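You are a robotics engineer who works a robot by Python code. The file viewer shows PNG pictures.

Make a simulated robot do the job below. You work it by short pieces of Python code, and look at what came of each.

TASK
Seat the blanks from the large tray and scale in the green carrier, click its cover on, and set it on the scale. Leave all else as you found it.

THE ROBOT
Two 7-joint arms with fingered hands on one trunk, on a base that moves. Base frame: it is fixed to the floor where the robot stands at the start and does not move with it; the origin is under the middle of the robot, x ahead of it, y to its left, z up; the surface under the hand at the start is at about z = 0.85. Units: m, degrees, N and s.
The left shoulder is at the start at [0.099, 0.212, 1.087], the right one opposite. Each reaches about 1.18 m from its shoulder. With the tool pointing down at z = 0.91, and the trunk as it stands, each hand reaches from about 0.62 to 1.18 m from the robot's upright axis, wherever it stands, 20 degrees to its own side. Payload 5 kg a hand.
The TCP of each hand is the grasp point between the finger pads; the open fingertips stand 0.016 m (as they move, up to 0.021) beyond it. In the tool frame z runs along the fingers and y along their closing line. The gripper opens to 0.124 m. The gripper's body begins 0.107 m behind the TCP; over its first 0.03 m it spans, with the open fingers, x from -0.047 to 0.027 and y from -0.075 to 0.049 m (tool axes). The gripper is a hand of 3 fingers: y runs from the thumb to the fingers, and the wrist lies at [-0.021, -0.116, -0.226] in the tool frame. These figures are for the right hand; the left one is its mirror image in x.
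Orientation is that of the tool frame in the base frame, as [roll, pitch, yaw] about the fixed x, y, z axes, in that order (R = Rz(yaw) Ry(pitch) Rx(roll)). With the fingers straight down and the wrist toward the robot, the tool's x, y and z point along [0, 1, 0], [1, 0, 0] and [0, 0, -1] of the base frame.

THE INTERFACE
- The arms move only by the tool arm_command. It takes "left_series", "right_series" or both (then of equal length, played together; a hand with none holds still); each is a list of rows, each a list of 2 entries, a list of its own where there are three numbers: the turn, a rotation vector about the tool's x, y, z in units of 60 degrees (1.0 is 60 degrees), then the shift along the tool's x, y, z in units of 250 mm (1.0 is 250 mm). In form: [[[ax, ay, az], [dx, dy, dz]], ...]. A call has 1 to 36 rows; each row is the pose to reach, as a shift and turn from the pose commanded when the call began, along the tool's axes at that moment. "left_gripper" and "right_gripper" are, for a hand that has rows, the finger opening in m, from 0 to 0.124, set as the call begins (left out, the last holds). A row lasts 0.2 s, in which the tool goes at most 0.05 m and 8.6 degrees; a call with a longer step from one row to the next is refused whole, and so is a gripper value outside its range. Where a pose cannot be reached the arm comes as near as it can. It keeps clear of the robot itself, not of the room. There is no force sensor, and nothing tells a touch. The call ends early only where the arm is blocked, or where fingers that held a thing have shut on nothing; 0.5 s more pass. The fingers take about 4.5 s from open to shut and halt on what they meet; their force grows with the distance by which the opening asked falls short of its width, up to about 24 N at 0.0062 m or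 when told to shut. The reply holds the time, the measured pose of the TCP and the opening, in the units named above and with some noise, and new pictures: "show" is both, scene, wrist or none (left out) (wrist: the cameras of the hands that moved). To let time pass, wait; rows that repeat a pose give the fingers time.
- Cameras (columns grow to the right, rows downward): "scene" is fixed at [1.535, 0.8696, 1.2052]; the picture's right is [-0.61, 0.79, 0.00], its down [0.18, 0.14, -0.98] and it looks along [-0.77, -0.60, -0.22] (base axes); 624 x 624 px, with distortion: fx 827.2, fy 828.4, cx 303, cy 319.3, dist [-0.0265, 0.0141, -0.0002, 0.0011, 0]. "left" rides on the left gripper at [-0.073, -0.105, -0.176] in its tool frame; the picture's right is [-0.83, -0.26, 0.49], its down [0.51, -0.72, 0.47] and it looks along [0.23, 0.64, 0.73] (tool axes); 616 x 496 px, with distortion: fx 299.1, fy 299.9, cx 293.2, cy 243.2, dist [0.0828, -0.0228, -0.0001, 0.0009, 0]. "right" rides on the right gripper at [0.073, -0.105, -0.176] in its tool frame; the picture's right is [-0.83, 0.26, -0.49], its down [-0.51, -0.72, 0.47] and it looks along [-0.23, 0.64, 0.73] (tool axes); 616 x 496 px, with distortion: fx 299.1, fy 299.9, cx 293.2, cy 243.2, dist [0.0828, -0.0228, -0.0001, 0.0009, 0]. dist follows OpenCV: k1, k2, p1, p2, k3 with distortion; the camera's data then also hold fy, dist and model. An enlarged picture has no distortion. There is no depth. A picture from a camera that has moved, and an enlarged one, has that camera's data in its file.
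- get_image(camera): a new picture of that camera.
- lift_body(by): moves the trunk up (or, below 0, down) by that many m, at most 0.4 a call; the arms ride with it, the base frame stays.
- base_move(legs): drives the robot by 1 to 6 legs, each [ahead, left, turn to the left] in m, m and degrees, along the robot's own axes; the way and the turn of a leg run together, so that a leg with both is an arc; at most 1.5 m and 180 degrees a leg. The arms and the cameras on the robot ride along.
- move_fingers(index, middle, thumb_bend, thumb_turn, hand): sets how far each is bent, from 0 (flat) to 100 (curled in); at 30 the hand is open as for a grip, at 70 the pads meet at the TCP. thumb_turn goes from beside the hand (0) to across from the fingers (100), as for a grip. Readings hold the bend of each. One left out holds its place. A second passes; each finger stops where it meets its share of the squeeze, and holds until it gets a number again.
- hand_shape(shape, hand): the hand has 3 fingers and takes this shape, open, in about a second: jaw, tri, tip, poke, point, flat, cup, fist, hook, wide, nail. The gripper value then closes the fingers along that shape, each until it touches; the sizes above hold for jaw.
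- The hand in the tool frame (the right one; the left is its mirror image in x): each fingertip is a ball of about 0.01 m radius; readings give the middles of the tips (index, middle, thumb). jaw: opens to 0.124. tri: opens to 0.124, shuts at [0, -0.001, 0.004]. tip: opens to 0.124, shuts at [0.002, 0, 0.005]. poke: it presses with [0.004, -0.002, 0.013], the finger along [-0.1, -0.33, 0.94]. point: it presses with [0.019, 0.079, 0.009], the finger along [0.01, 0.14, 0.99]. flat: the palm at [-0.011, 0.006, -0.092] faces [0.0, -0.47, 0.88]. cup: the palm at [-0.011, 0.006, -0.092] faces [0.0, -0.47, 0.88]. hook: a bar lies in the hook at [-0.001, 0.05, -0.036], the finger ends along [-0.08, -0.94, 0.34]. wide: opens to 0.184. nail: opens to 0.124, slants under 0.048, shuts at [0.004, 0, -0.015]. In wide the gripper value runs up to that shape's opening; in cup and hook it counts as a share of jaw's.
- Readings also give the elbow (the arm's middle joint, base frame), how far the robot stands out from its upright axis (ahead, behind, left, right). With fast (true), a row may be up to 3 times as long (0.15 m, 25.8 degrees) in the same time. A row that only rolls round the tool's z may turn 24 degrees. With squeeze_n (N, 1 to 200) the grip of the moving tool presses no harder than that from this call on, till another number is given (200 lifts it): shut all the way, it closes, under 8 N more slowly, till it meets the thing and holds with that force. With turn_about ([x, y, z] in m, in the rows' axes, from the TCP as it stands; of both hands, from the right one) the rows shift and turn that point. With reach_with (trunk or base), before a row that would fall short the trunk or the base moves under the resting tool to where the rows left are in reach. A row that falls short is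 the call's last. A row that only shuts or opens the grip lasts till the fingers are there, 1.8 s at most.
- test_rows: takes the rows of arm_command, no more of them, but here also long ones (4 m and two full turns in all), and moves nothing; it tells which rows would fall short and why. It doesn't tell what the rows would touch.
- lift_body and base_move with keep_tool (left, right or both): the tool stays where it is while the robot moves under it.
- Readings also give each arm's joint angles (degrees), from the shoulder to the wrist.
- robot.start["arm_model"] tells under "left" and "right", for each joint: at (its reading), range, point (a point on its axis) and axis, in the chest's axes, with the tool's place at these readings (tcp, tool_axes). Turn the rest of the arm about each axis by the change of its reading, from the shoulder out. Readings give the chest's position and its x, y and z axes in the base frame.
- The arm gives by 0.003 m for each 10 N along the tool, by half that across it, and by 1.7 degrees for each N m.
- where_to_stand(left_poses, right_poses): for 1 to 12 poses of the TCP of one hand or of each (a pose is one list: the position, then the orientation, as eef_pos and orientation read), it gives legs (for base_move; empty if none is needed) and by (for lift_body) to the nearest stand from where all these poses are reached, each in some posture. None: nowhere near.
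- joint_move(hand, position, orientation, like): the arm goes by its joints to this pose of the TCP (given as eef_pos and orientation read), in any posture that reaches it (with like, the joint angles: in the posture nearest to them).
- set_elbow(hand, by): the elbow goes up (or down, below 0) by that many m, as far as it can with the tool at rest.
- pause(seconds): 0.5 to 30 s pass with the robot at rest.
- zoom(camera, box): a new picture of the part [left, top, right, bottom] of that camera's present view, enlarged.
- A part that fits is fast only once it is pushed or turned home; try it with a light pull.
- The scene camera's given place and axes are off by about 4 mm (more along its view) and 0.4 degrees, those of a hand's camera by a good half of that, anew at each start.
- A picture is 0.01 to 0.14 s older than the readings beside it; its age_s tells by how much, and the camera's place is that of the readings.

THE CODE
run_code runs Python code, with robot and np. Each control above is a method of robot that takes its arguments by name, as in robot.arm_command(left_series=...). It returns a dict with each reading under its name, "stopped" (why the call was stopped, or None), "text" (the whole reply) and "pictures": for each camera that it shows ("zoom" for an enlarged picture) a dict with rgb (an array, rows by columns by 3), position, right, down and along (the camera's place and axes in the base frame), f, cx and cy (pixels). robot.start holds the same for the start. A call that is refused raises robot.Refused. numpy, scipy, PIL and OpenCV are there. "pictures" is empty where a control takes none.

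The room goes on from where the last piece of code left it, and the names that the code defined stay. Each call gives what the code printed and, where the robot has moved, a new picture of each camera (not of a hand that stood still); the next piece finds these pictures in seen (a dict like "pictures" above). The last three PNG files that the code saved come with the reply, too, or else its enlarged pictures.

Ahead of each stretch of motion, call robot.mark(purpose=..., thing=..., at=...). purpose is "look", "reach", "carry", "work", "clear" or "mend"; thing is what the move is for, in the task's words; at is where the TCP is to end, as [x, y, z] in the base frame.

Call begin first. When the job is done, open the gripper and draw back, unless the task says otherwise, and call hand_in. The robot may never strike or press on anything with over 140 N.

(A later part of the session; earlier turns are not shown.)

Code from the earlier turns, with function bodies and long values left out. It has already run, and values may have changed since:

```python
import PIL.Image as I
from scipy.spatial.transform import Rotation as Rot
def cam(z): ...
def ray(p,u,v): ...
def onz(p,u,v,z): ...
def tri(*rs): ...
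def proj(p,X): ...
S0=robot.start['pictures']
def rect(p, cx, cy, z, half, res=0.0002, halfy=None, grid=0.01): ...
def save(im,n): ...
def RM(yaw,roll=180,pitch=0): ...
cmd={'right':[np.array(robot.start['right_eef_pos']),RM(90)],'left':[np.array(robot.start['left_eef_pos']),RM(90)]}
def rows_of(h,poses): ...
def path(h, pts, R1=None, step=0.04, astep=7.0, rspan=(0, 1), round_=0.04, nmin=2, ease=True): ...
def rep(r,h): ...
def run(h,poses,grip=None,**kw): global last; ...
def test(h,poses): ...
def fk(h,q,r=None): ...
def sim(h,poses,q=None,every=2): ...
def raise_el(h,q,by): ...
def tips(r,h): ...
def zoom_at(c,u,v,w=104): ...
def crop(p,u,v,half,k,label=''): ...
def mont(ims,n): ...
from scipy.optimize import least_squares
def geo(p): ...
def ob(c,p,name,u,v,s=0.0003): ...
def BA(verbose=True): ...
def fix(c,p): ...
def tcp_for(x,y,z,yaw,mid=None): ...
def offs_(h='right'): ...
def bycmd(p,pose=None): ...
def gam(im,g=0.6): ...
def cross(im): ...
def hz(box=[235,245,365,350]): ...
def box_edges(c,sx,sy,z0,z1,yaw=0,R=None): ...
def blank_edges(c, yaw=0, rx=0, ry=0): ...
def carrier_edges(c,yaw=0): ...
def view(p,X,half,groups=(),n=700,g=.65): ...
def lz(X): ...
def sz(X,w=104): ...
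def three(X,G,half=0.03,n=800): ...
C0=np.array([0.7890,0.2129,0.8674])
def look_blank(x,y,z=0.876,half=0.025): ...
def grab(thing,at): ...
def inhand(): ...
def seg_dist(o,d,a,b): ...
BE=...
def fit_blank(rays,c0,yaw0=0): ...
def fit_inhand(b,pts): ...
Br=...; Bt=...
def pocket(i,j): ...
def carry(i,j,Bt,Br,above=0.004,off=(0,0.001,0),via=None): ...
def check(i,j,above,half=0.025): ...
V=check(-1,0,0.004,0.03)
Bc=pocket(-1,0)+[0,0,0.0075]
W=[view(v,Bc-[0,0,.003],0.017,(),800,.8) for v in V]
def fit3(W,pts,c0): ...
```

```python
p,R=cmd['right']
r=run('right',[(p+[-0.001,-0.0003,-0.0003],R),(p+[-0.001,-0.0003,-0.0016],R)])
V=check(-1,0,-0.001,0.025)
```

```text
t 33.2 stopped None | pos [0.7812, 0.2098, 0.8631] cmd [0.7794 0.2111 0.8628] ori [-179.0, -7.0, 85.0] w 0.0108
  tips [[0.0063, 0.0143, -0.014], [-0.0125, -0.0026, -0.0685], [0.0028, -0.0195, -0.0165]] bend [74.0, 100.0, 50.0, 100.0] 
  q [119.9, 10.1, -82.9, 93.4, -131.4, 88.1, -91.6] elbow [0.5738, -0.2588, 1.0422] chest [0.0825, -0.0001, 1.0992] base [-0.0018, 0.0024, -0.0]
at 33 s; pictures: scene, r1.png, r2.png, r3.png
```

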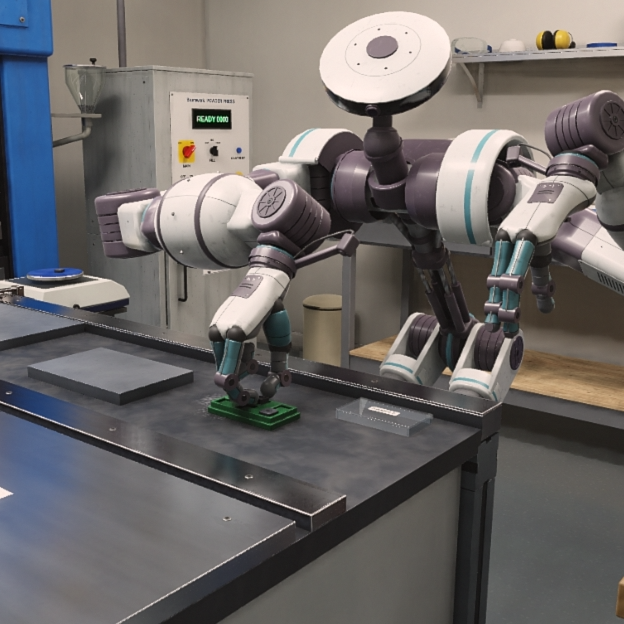

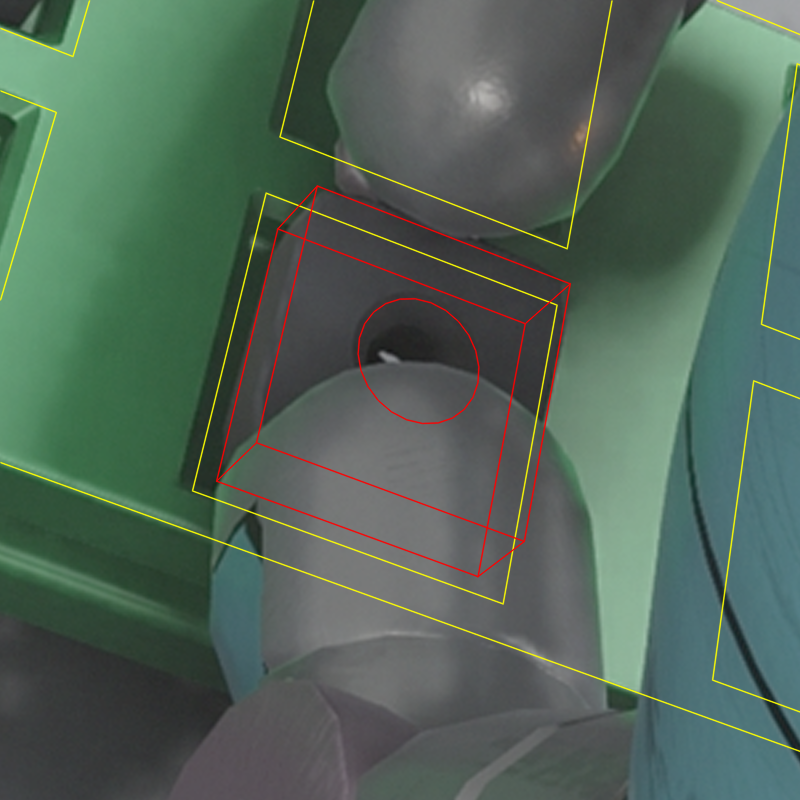

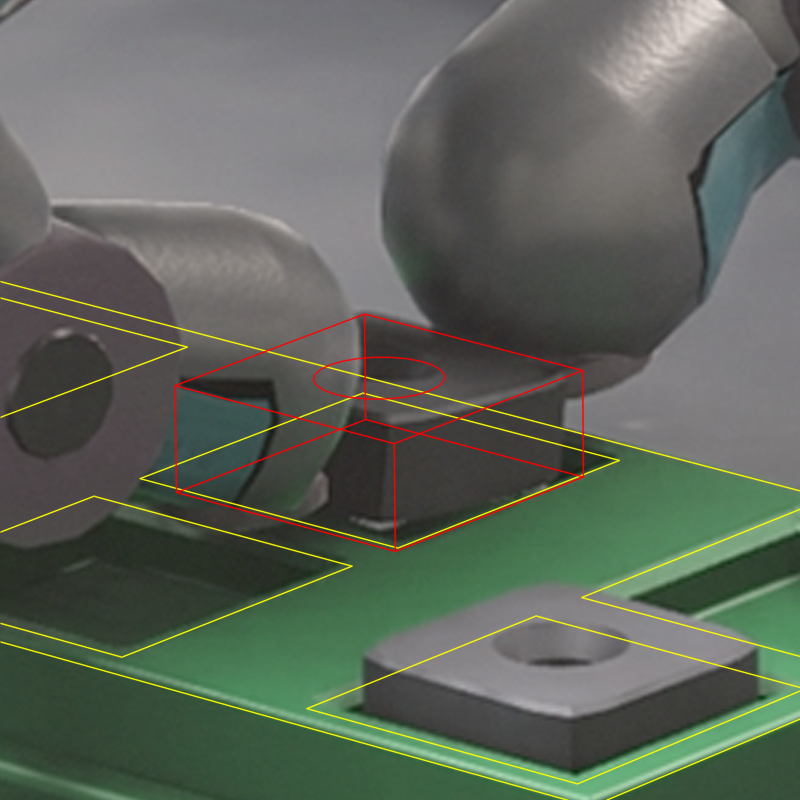

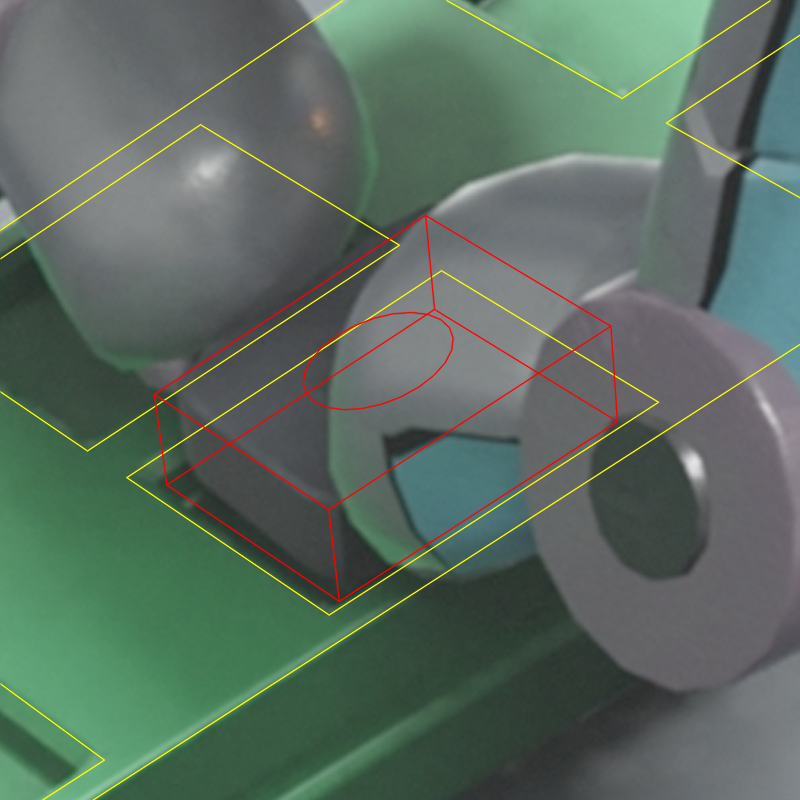

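```python
def release(i,j,w=0.026):
    robot.mark(purpose='clear',thing='blank in the green carrier',at=list(map(float,cmd['right'][0]+[0,0,0.03])))
    r=run('right',[tuple(cmd['right'])],grip=w)
    return check(i,j,-0.004,0.025)
V=release(-1,0)
```

```text
t 34.4 stopped None | pos [0.7812, 0.2099, 0.8633] cmd [0.7794 0.2111 0.8628] ori [-179.0, -6.9, 85.0] w 0.0258
  tips [[0.0051, 0.0232, -0.0143], [-0.0131, -0.0039, -0.0577], [0.0026, -0.0236, -0.0158]] bend [71.0, 94.0, 50.0, 100.0] 
  q [119.9, 10.1, -82.9, 93.4, -131.4, 88.1, -91.6] elbow [0.5738, -0.2588, 1.0422] chest [0.0825, -0.0001, 1.0992] base [-0.0018, 0.0024, -0.0]
at 34 s; pictures: scene, right, r1.png, r2.png, r3.png
```

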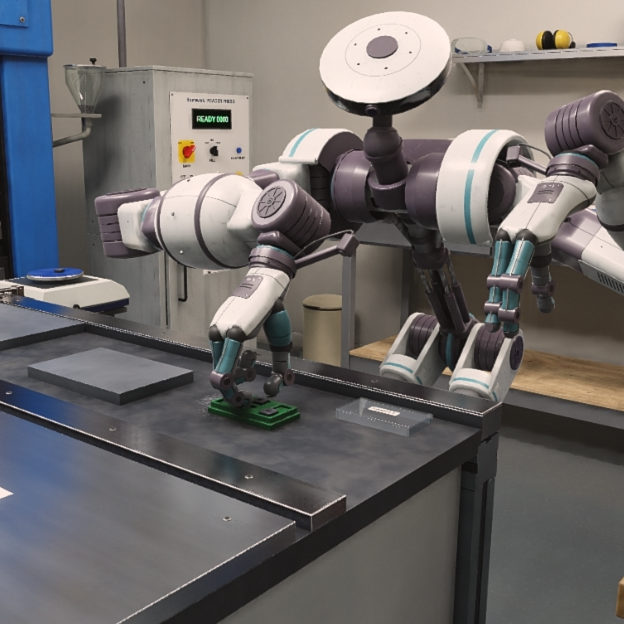

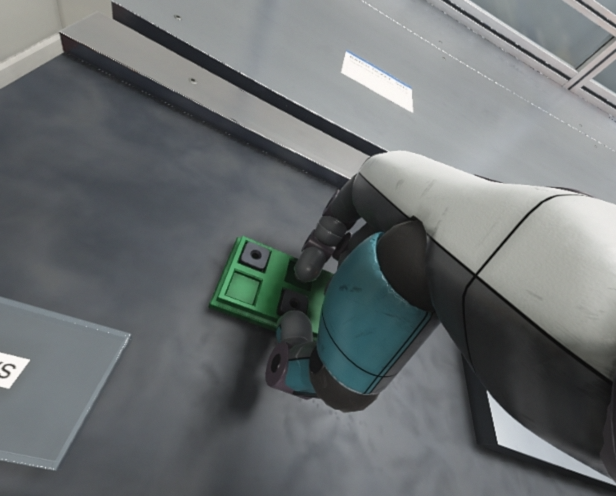

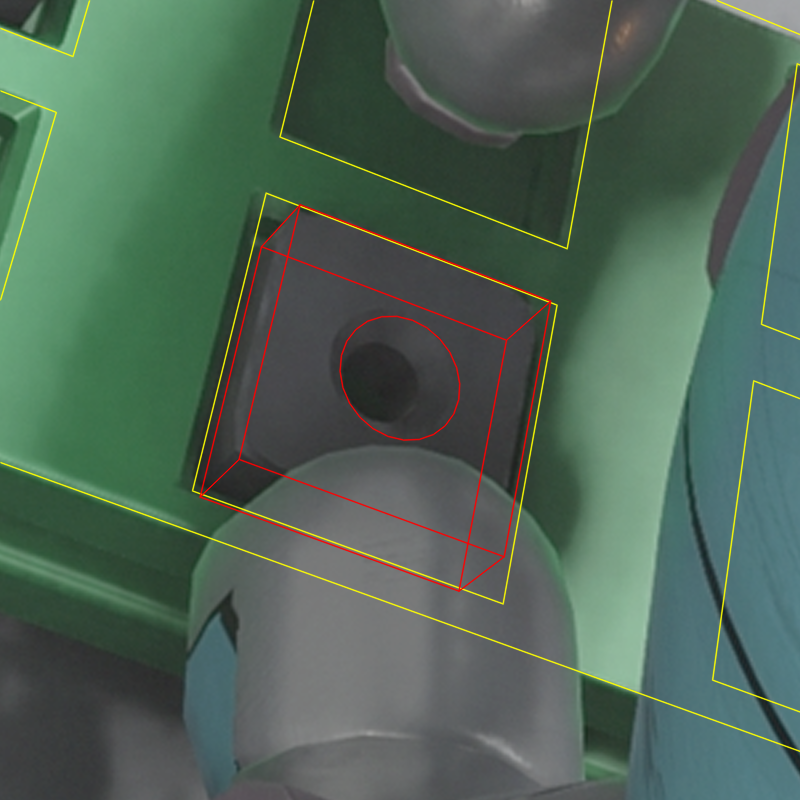

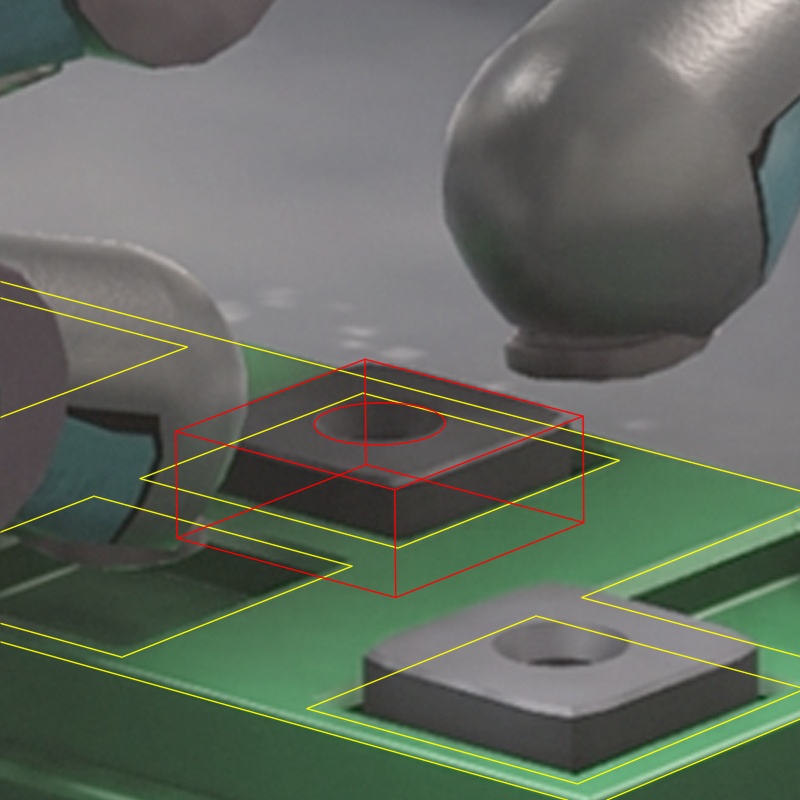

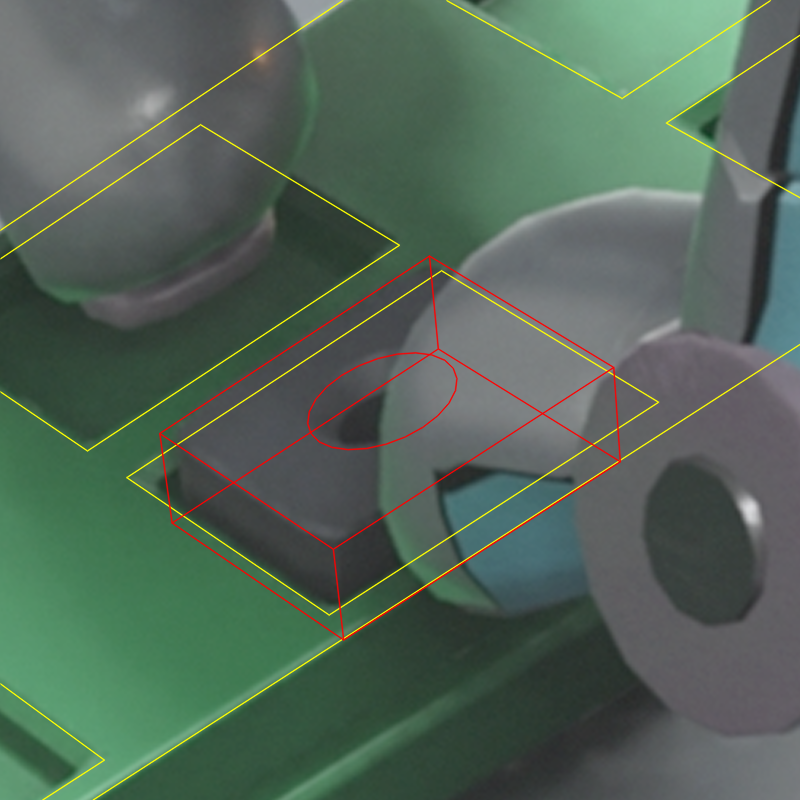

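```python
import os,glob
fs=sorted(glob.glob('*right*.png'));print(fs)
im=I.open(fs[-3]);print(im.info)
Fp=dict(S0['right']);Fp['rgb']=np.array(im.convert('RGB'))
Fp=fix('right',bycmd(Fp,(np.array([0.9004,-0.5226,0.882]),RM(78.5))))
save(rect(Fp,1.0,-0.7,0.87,0.3,0.0008,0.35,grid=0.05),'r1.png')
for yaw in (96,6):
    tgt=tcp_for(0.8078,-0.6363,0.875,yaw);p=cmd['right'][0]
    ps=path('right',[p+[0,0,0.04],tgt+[0,0.02,0.03],tgt],RM(yaw),step=0.04,rspan=(0.05,0.95),round_=0.05)
    sim('right',ps,every=8);test('right',ps+[(tgt-[0,0,0.014],RM(yaw))])
```

```text
[]
Traceback (most recent call last):
  File "code42", line 4, in <module>
    im=I.open(fs[-3]);print(im.info)
              ~~^^^^
IndexError: list index out of range
at 34 s; pictures: none, as the robot has not moved
```

```python
Fp=fix('right',bycmd(S0['right'],(np.array([0.9004,-0.5226,0.882]),RM(78.5))))
for nm,uv in dict(pipe=(487,155),chan_end=(513,420),chan_end2=(540,495),chan_end3=(575,470),table_edge=(427,50),table_edge2=(470,178),table_edge3=(480,100),table_edge4=(515,180)).items(): print(nm,onz(Fp,*uv,0.853))
for yaw in (96,6):
    tgt=tcp_for(0.8078,-0.6363,0.875,yaw);p=cmd['right'][0]
    ps=path('right',[p+[0,0,0.04],tgt+[0,0.02,0.03],tgt],RM(yaw),step=0.04,rspan=(0.05,0.95),round_=0.05)
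    sim('right',ps,every=8);test('right',ps+[(tgt-[0,0,0.014],RM(yaw))])
zs=robot.zoom(camera='scene',box=[0,130,200,330])
```

```text
pipe [ 1.4239 -0.9954  0.853 ]
chan_end [ 0.8704 -0.7951  0.853 ]
chan_end2 [ 0.8142 -0.8006  0.853 ]
chan_end3 [ 0.8387 -0.8748  0.853 ]
table_edge [ 1.8164 -0.8892  0.853 ]
table_edge2 [ 1.2829 -0.8885  0.853 ]
table_edge3 [ 1.7446 -1.0944  0.853 ]
table_edge4 [ 1.3912 -1.0786  0.853 ]
[0.7794 0.2111 0.8707] elbow [ 0.5742 -0.2584  1.0449] q [ 120.   10.  -82.   93. -131.   89.  -92.]
[ 0.7893 -0.0668  0.9035] elbow [ 0.4834 -0.4968  1.0579] q [ 121.   41.  -78.  110. -124.   82. -109.]
[ 0.8007 -0.3835  0.9044] elbow [ 0.3101 -0.642   1.0677] q [ 118.   68.  -75.  104. -110.   66. -144.]
[ 0.8091 -0.639   0.875 ] elbow [ 0.2545 -0.665   1.0667] q [ 115.   75.  -74.   79.  -92.   58. -183.]
right hand would fall short: row 23, 24, 25, 26 (row 23: joint 7 at its end (1 is at the shoulder); short by 0.04 m and 1.0 degrees; another posture of the arm reaches the last pose; with reach_with the robot looks for a place from which the rows are in reach)
right fingertips at the last pose, as now bent (base frame): [[0.832, -0.633, 0.875], [0.807, -0.653, 0.919], [0.786, -0.64, 0.877]]
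[0.7794 0.2111 0.8707] elbow [ 0.5742 -0.2584  1.0449] q [ 120.   10.  -82.   93. -131.   89.  -92.]
[ 0.788  -0.0663  0.9035] elbow [ 0.5135 -0.4512  1.0606] q [ 121.   34.  -79.  108. -127.  102.  -81.]
[ 0.7978 -0.3825  0.9044] elbow [ 0.394  -0.5894  1.0685] q [ 121.   56.  -78.  103. -127.  106.  -79.]
[ 0.8051 -0.6376  0.875 ] elbow [ 0.3415 -0.625   1.0671] q [ 120.   64.  -79.   82. -130.  101.  -83.]
every row is in reach
right fingertips at the last pose, as now bent (base frame): [[0.813, -0.661, 0.875], [0.793, -0.636, 0.919], [0.806, -0.614, 0.877]]
at 34 s; pictures: scene, 117_zoom.png
```

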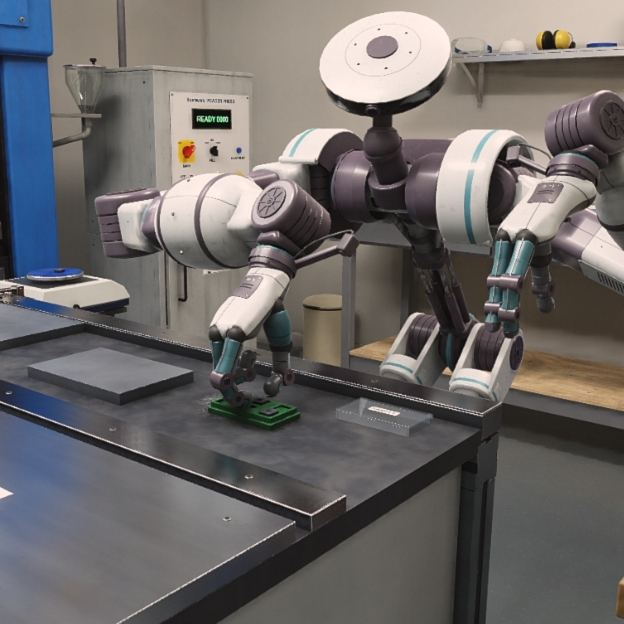

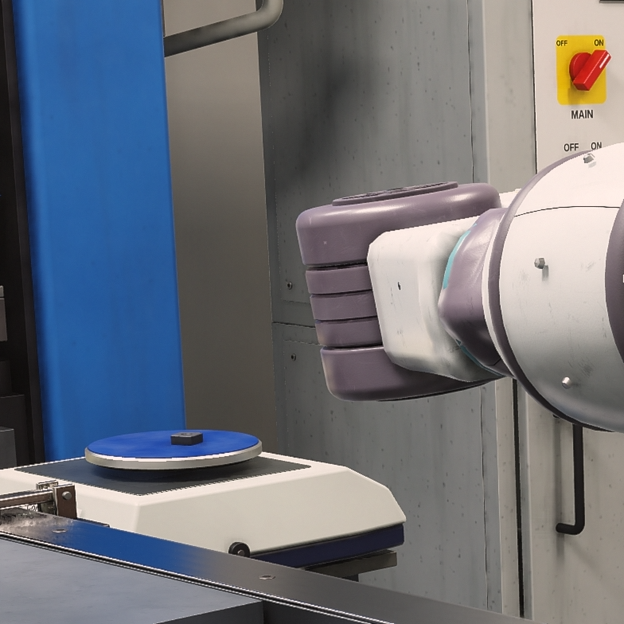

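```python
def RG(yaw,t=-2): return RM(yaw)*Rot.from_euler('x',t,degrees=True)
MID=np.array([0.0026,-0.0015,-0.010])
def tcp_for(x,y,z,R):
    v=R.apply(MID);return np.array([x-v[0],y-v[1],z])
Rg=RG(6.3);tgt=tcp_for(0.8078,-0.6363,0.877,Rg);p=cmd['right'][0]
robot.mark(purpose='reach',thing='third blank on the large tray',at=[float(tgt[0]),float(tgt[1]),0.862])
r=run('right',path('right',[p+[0,0,0.04],tgt+[0,0.02,0.03],tgt],Rg,step=0.04,rspan=(0.05,0.95),round_=0.05))
b=look_blank(0.8078,-0.6363)
F3=fix('right',bycmd(robot.get_image(camera='right')))
save(rect(F3,0.7,-0.7,0.87,0.35,0.0008,0.35,grid=0.05),'r2.png')
```

```text
t 39.8 stopped None | pos [0.8036, -0.6371, 0.8774] cmd [ 0.8054 -0.6384  0.877 ] ori [178.0, 0.0, 6.5] w 0.0259
  tips [[0.0051, 0.0232, -0.0143], [-0.0125, -0.004, -0.0576], [0.0026, -0.0236, -0.0158]] bend [71.0, 93.0, 50.0, 100.0] 
  q [120.3, 63.8, -80.0, 82.8, -131.9, 101.2, -83.1] elbow [0.3429, -0.6226, 1.0658] chest [0.083, 0.0, 1.0983] base [-0.0018, 0.0024, -0.0]
at 40 s; pictures: scene, right, r1.png, r2.png
```

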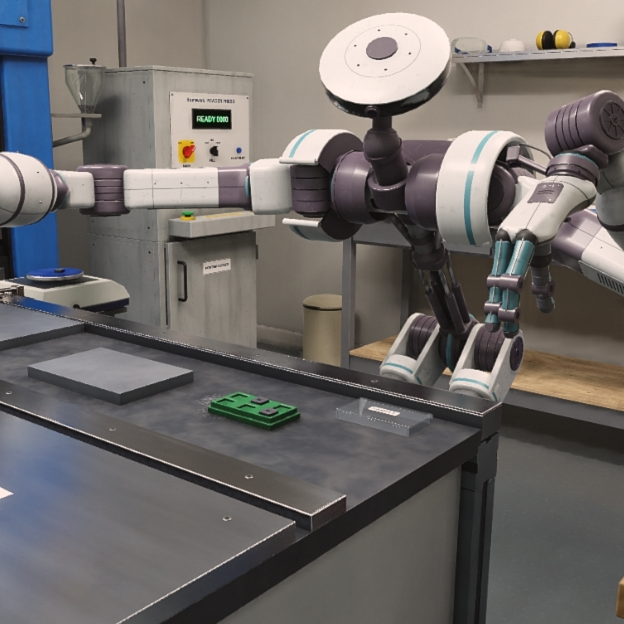

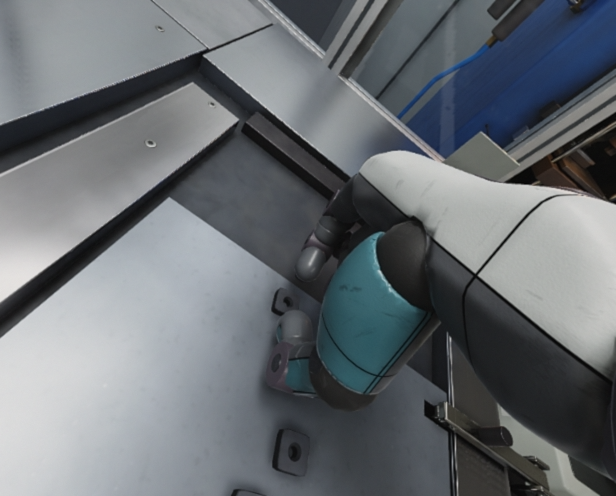

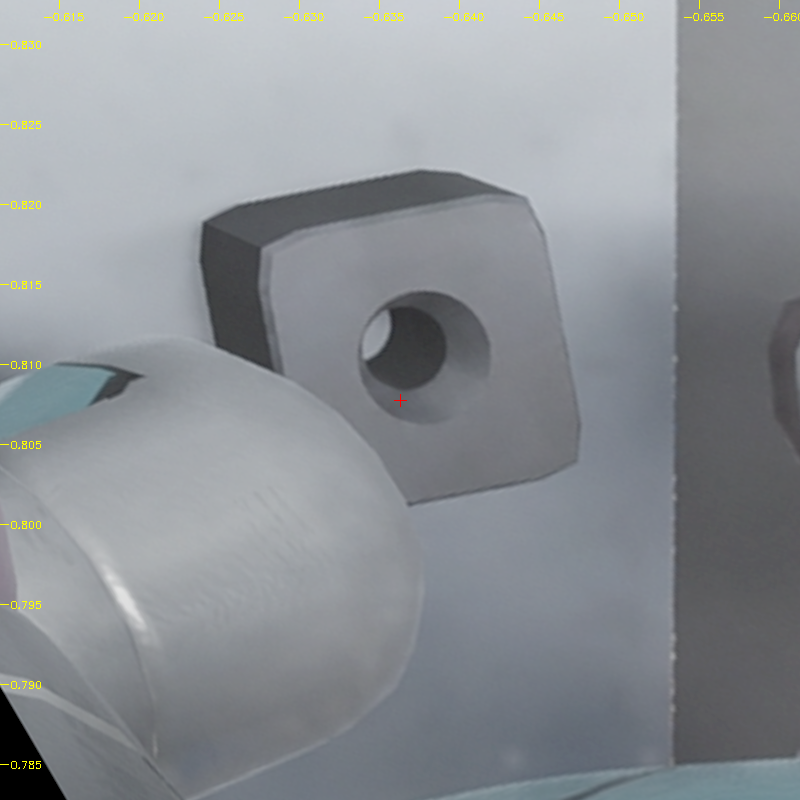

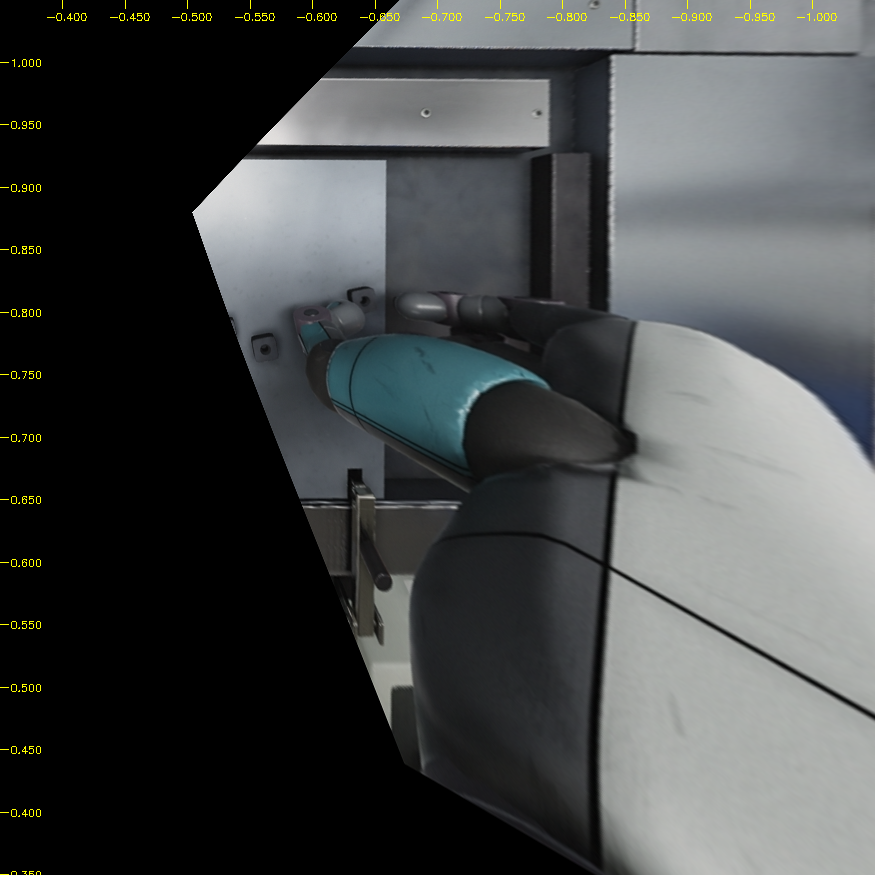

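```python
e4=hz([215,413,318,496])
def descend(x,y,z,R):
    tgt=tcp_for(x,y,z,R)
    return run('right',[(tgt+[0,0,0.0095],R),(tgt+[0,0,0.0035],R),(tgt,R)])
descend(0.8105,-0.6379,0.8612,RG(6.5))
b=look_blank(0.8105,-0.6379)
save(cross(gam(rect(e4,0.778,-0.55,0.876,0.03,0.000075,grid=0.005))),'r2.png')
```

```text
t 40.8 stopped None | pos [0.8081, -0.6404, 0.8628] cmd [ 0.8081 -0.64    0.8612] ori [178.0, 0.0, 6.2] w 0.0259
  tips [[0.0051, 0.0232, -0.0143], [-0.0125, -0.004, -0.0576], [0.0026, -0.0236, -0.0158]] bend [71.0, 93.0, 50.0, 100.0] 
  q [119.2, 63.5, -80.2, 82.1, -132.3, 99.9, -82.6] elbow [0.3424, -0.6253, 1.0626] chest [0.083, 0.0, 1.0983] base [-0.0018, 0.0024, -0.0]
at 41 s; pictures: scene, right, r1.png, r2.png
```

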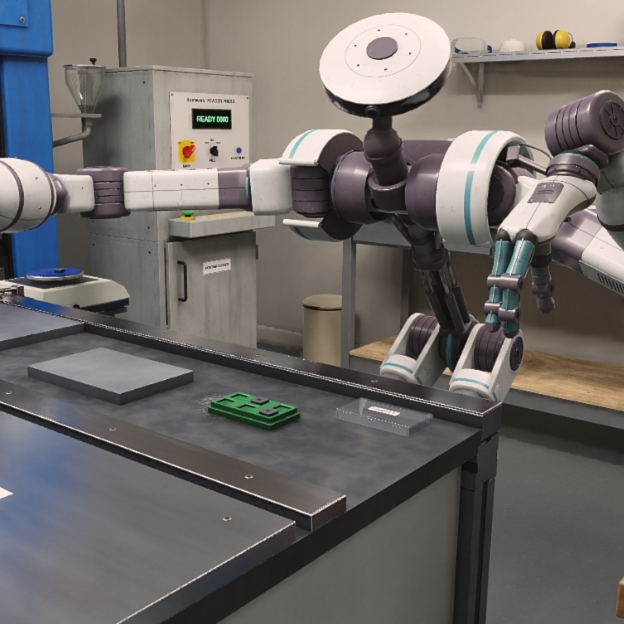

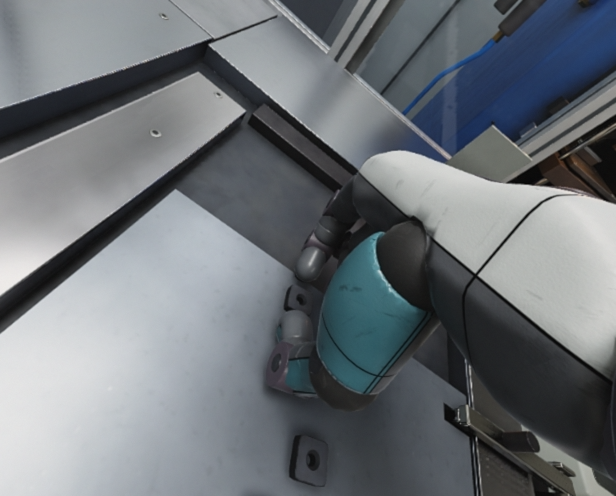

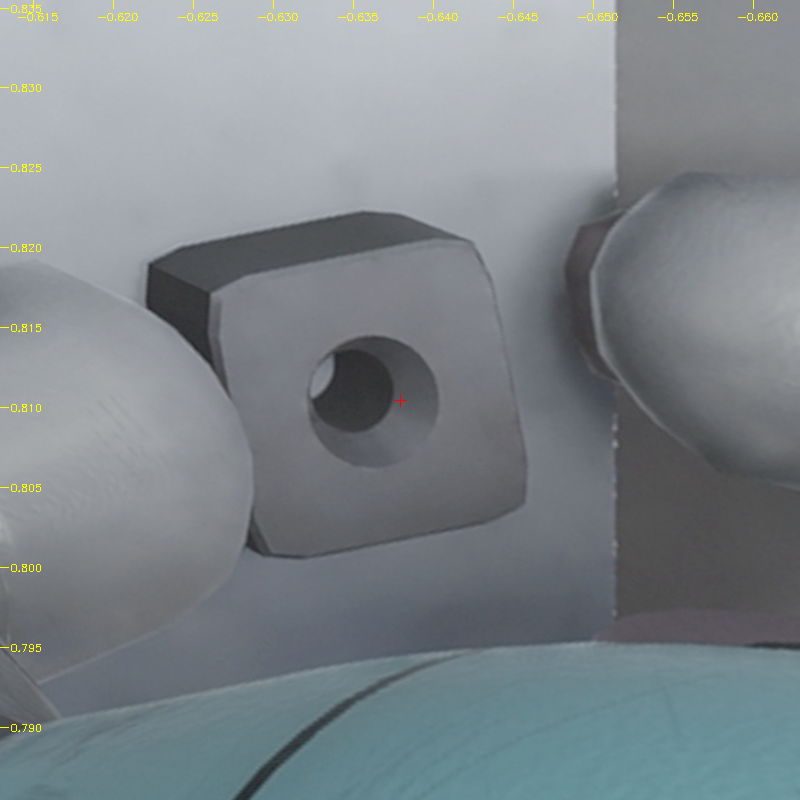

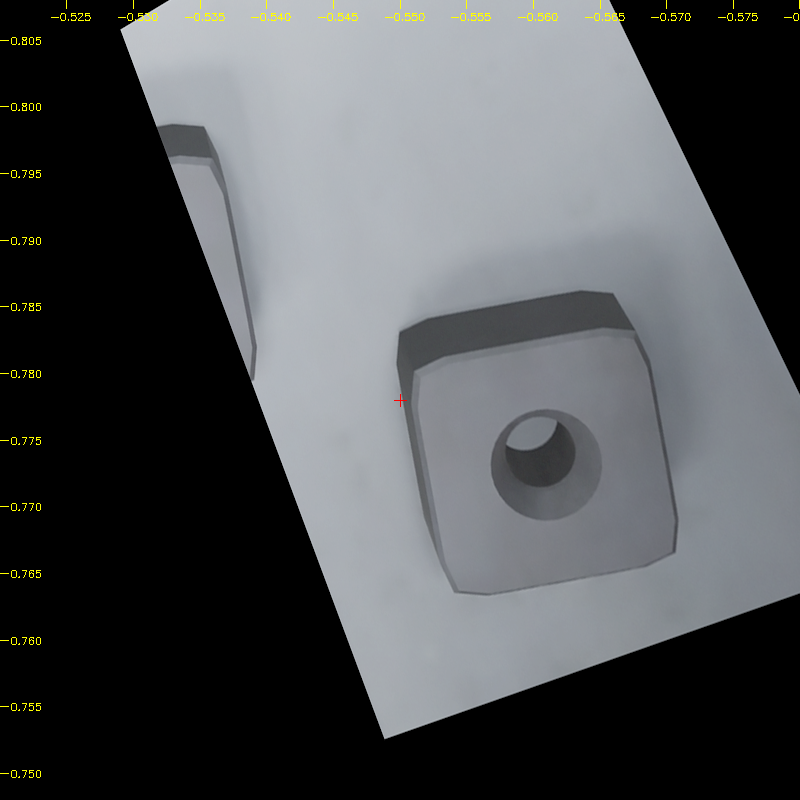

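```python
grab('third blank to the green carrier',[0.78,0.175,0.862])
b=inhand()
```

```text
t 42.1 stopped None | pos [0.8082, -0.6404, 0.8627] cmd [ 0.8081 -0.64    0.8612] ori [177.9, 0.0, 6.4] w 0.0127
  tips [[0.0049, 0.0151, -0.0149], [-0.0134, -0.0047, -0.0619], [0.0028, -0.019, -0.0166]] bend [74.0, 96.0, 50.0, 100.0] 
  q [119.2, 63.5, -80.2, 82.1, -132.3, 99.8, -82.6] elbow [0.3424, -0.6253, 1.0626] chest [0.0831, 0.0, 1.0982] base [-0.0018, 0.0024, -0.0]
t 43.2 stopped None | pos [0.8087, -0.6413, 0.8815] cmd [ 0.8081 -0.64    0.8812] ori [178.0, 0.0, 6.4] w 0.0109
  tips [[0.0062, 0.014, -0.0139], [-0.0129, -0.0042, -0.0681], [0.0028, -0.019, -0.0166]] bend [74.0, 99.0, 50.0, 100.0] 
  q [120.5, 63.4, -79.6, 81.9, -132.2, 101.2, -83.9] elbow [0.3449, -0.6252, 1.0706] chest [0.0831, 0.0, 1.0982] base [-0.0018, 0.0024, -0.0]
centre of picture [-0.003   0.0016  0.0135]
at 43 s; pictures: scene, right, r1.png
```

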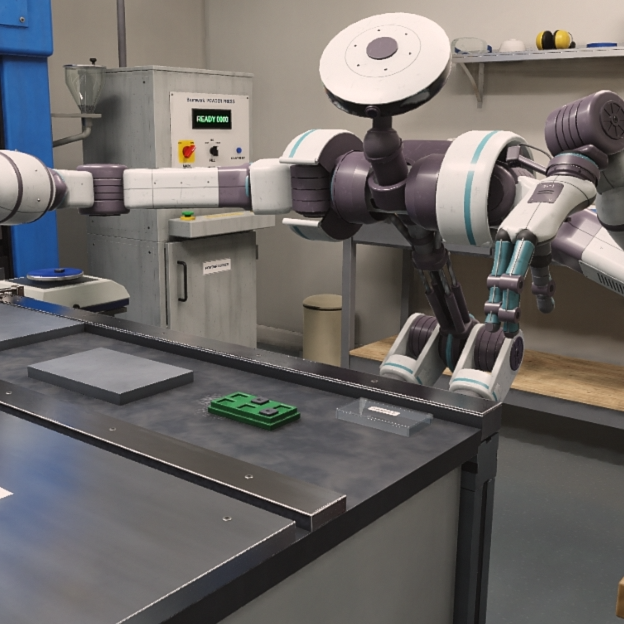

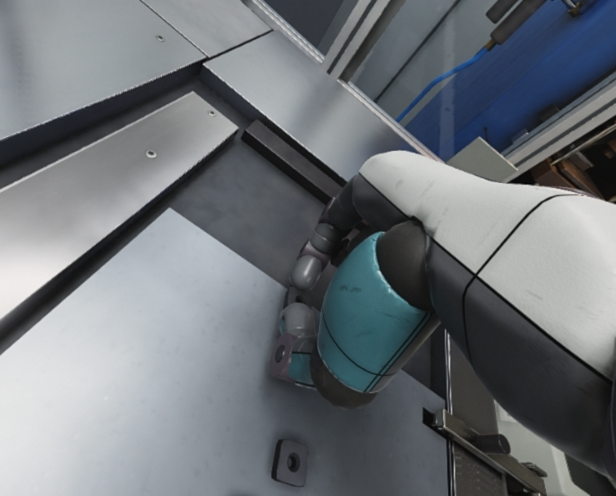

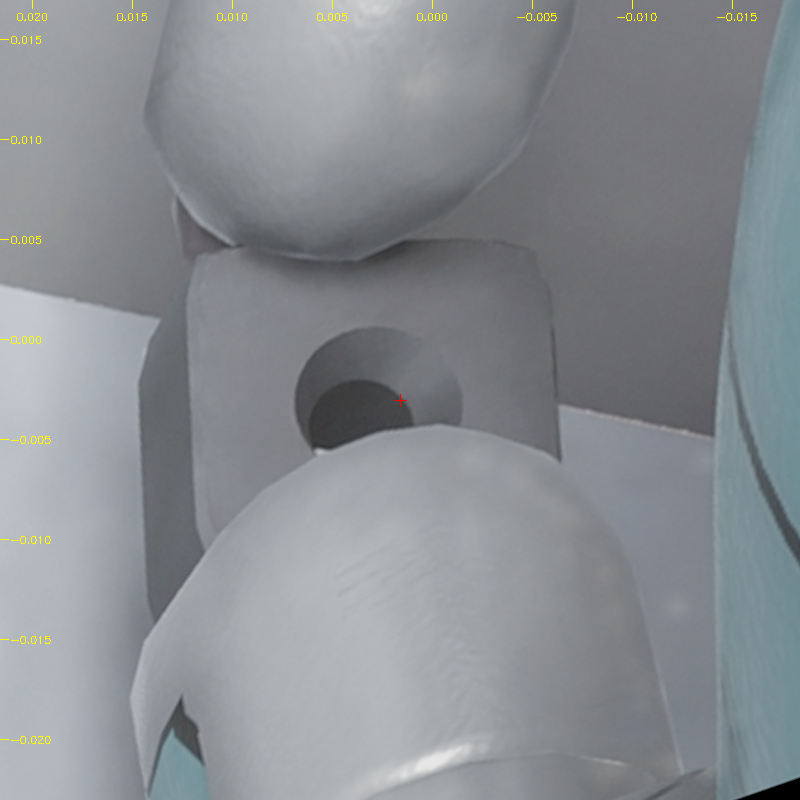

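```python
Bt,Br=fit_inhand(b,{'LB':[(139,385),(147,595)],'LT':[(186,310),(196,520)],'RT':[(552,300),(562,450)],'FT':[(250,247),(480,238)],'C':[(295,405),(375,326),(462,410),(318,350),(440,352)]})
print(Bt,Br.inv().as_euler('xyz',degrees=True))
```

```text
fit [-3.4339  2.8585 13.7839 -2.5047  5.4869  0.1789] res [ 0.5  1.2  0.   0.   0.  -0.5  0.7  0.2 -0.5  0.6  0.2 -0.2  0.5  0.6
 -0.3  1.4]
[ 0.0025 -0.0037 -0.0138] [174.7974  -3.0528  84.1398]
at 43 s; pictures: none, as the robot has not moved
```

```python
Br=Rot.from_euler('xyz',[175.5,-3.0,84.1],degrees=True).inv()
carry(-1,-1,Bt,Br,above=0.005,off=(-0.0005,0.001,0))
V=check(-1,-1,0.003,0.025)
```

```text
t 48.7 stopped None | pos [0.7814, 0.1747, 0.8663] cmd [0.7803 0.1756 0.8658] ori [175.3, -3.0, 83.9] w 0.01
  tips [[0.005, 0.0136, -0.0149], [-0.0131, -0.0039, -0.0689], [0.003, -0.0198, -0.0162]] bend [74.0, 100.0, 50.0, 100.0] 
  q [121.4, 12.5, -85.2, 98.1, -135.9, 91.9, -89.9] elbow [0.5749, -0.2808, 1.0504] chest [0.0832, 0.0002, 1.098] base [-0.0018, 0.0024, -0.0]
at 49 s; pictures: scene, right, r1.png, r2.png, r3.png
```

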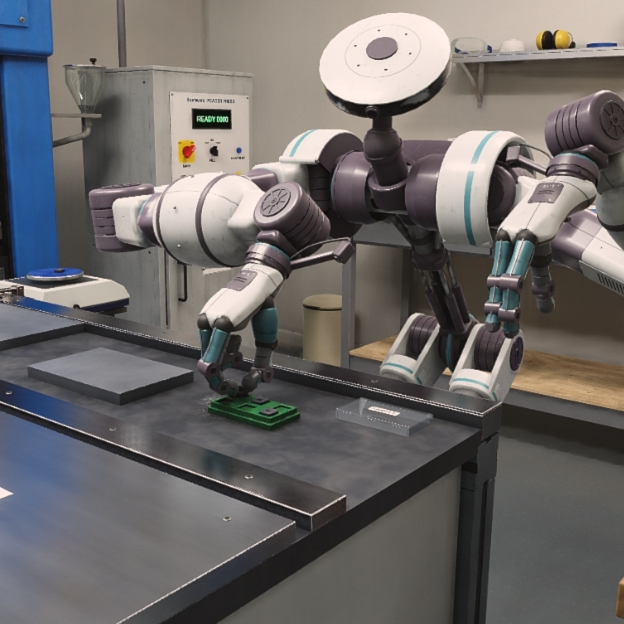

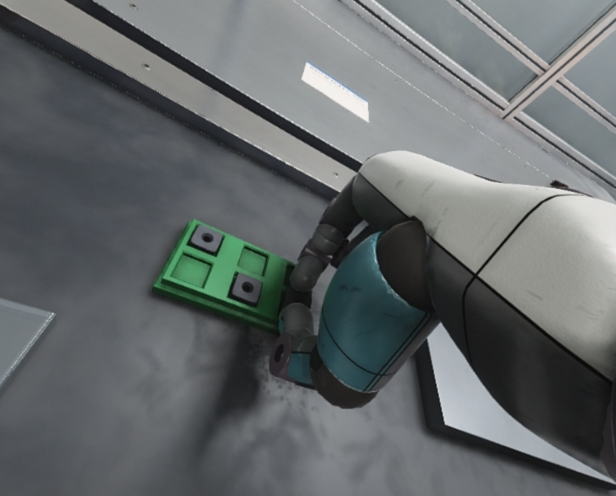

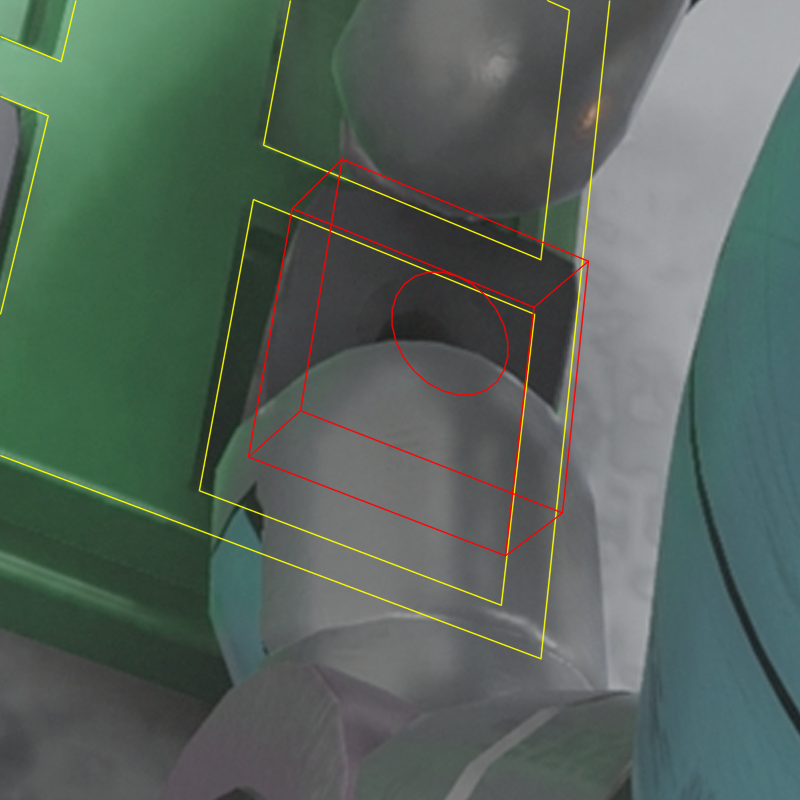

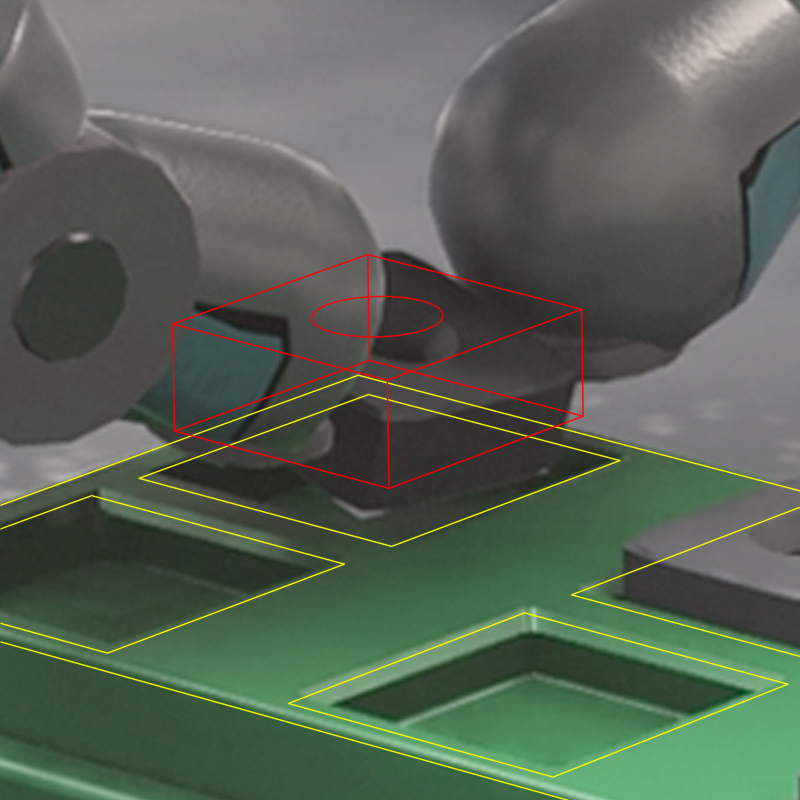

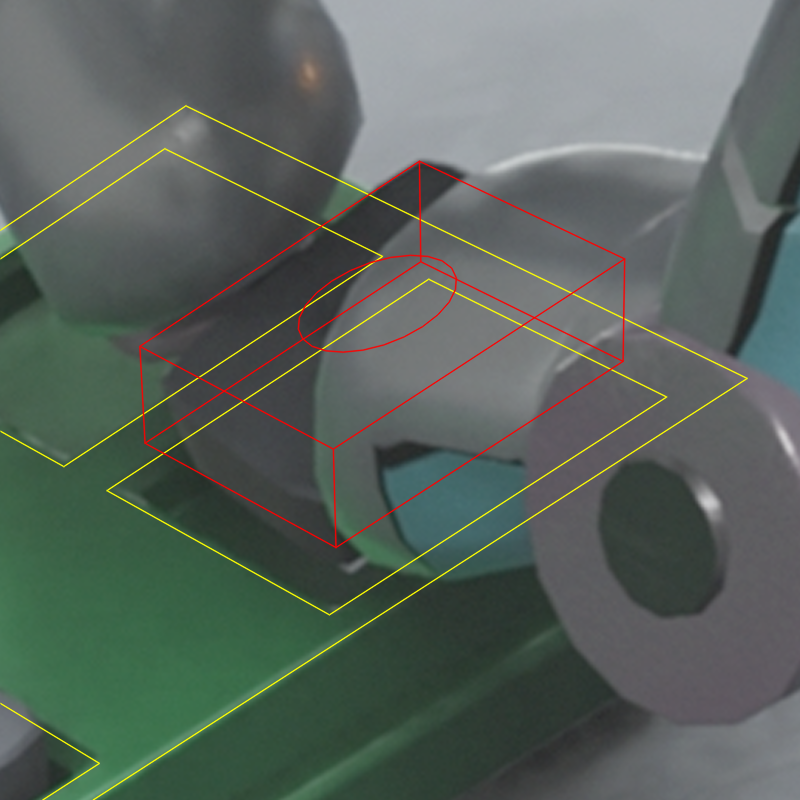

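```python
def big(V,i,j,dz=0.005):
    W=[view(v,pocket(i,j)+[0,0,dz],0.017,(),800,.7) for v in V]
    for k,v in enumerate(W): save(v['im'],'r%d.png'%(k+1))
    return W
W=big(V,-1,-1)
```

```text
at 49 s; pictures: r1.png, r2.png, r3.png
```

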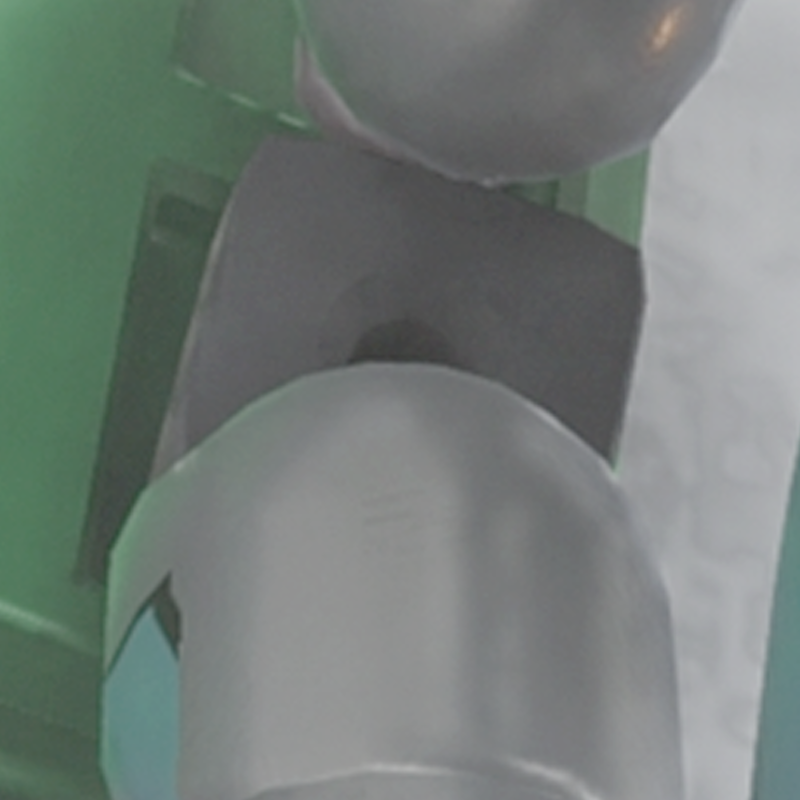

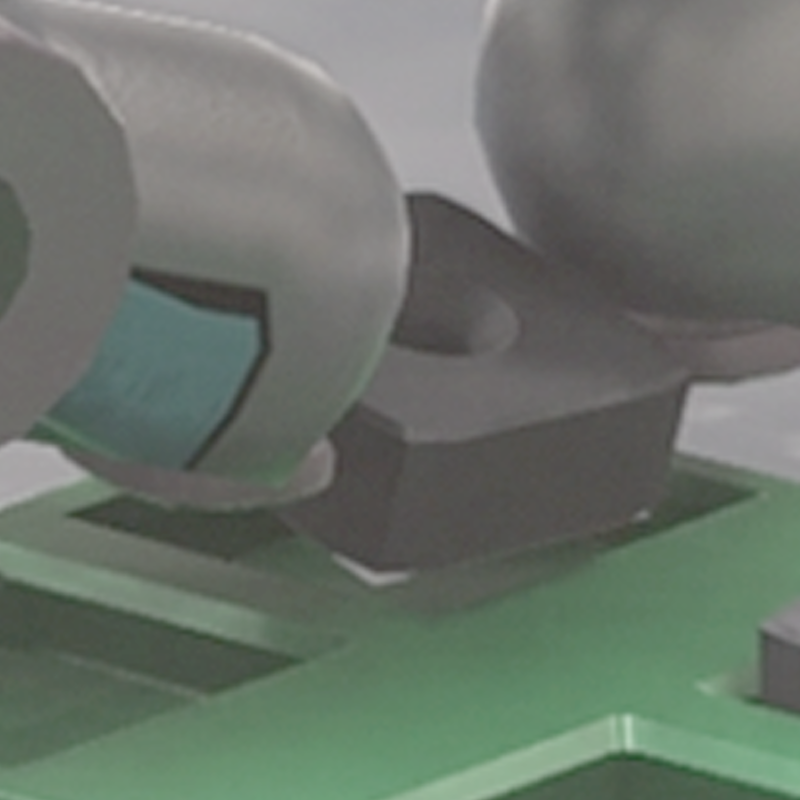

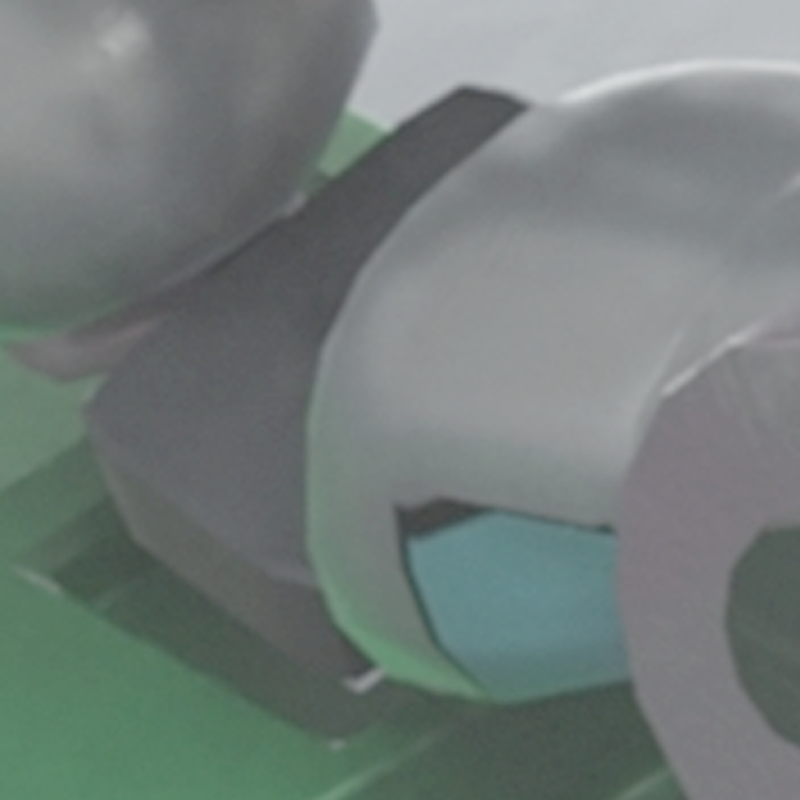

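```python
x=fit3(W,[{'LB':[(208,260),(157,450)],'LT':[(228,220),(186,410)],'RT':[(645,305),(618,450)],'FT':[(330,140),(585,218)]},
 {'LT':[(460,440),(650,397)],'LB':[(430,568),(610,527)],'vFL':[(406,450),(380,560)],'vNL':[(688,385),(657,500)],'NT':[(470,207),(530,243)],'FB':[(285,520),(335,555)]},
 {'LT':[(110,468),(270,580)],'LB':[(135,540),(300,660)],'FT':[(130,350),(420,120)]}],pocket(-1,-1))
```

```text
top centre/mm, angles [ -0.2527   1.108    9.1474 -15.1044  -2.1699  -4.3012] 
bottom centre [-0.1343 -0.7301  2.3941] 
res [ 3.7  3.   3.6 -0.5  2.   0.8 -0.3 -1.2 -1.   2.3 -1.3  2.1 -0.2 -0.9
 -1.4 -3.5  0.3  2.   0.4  0.3 -0.1 -1.8 -3.4 -4.3  0.4  4.6]
at 49 s; pictures: none, as the robot has not moved
```

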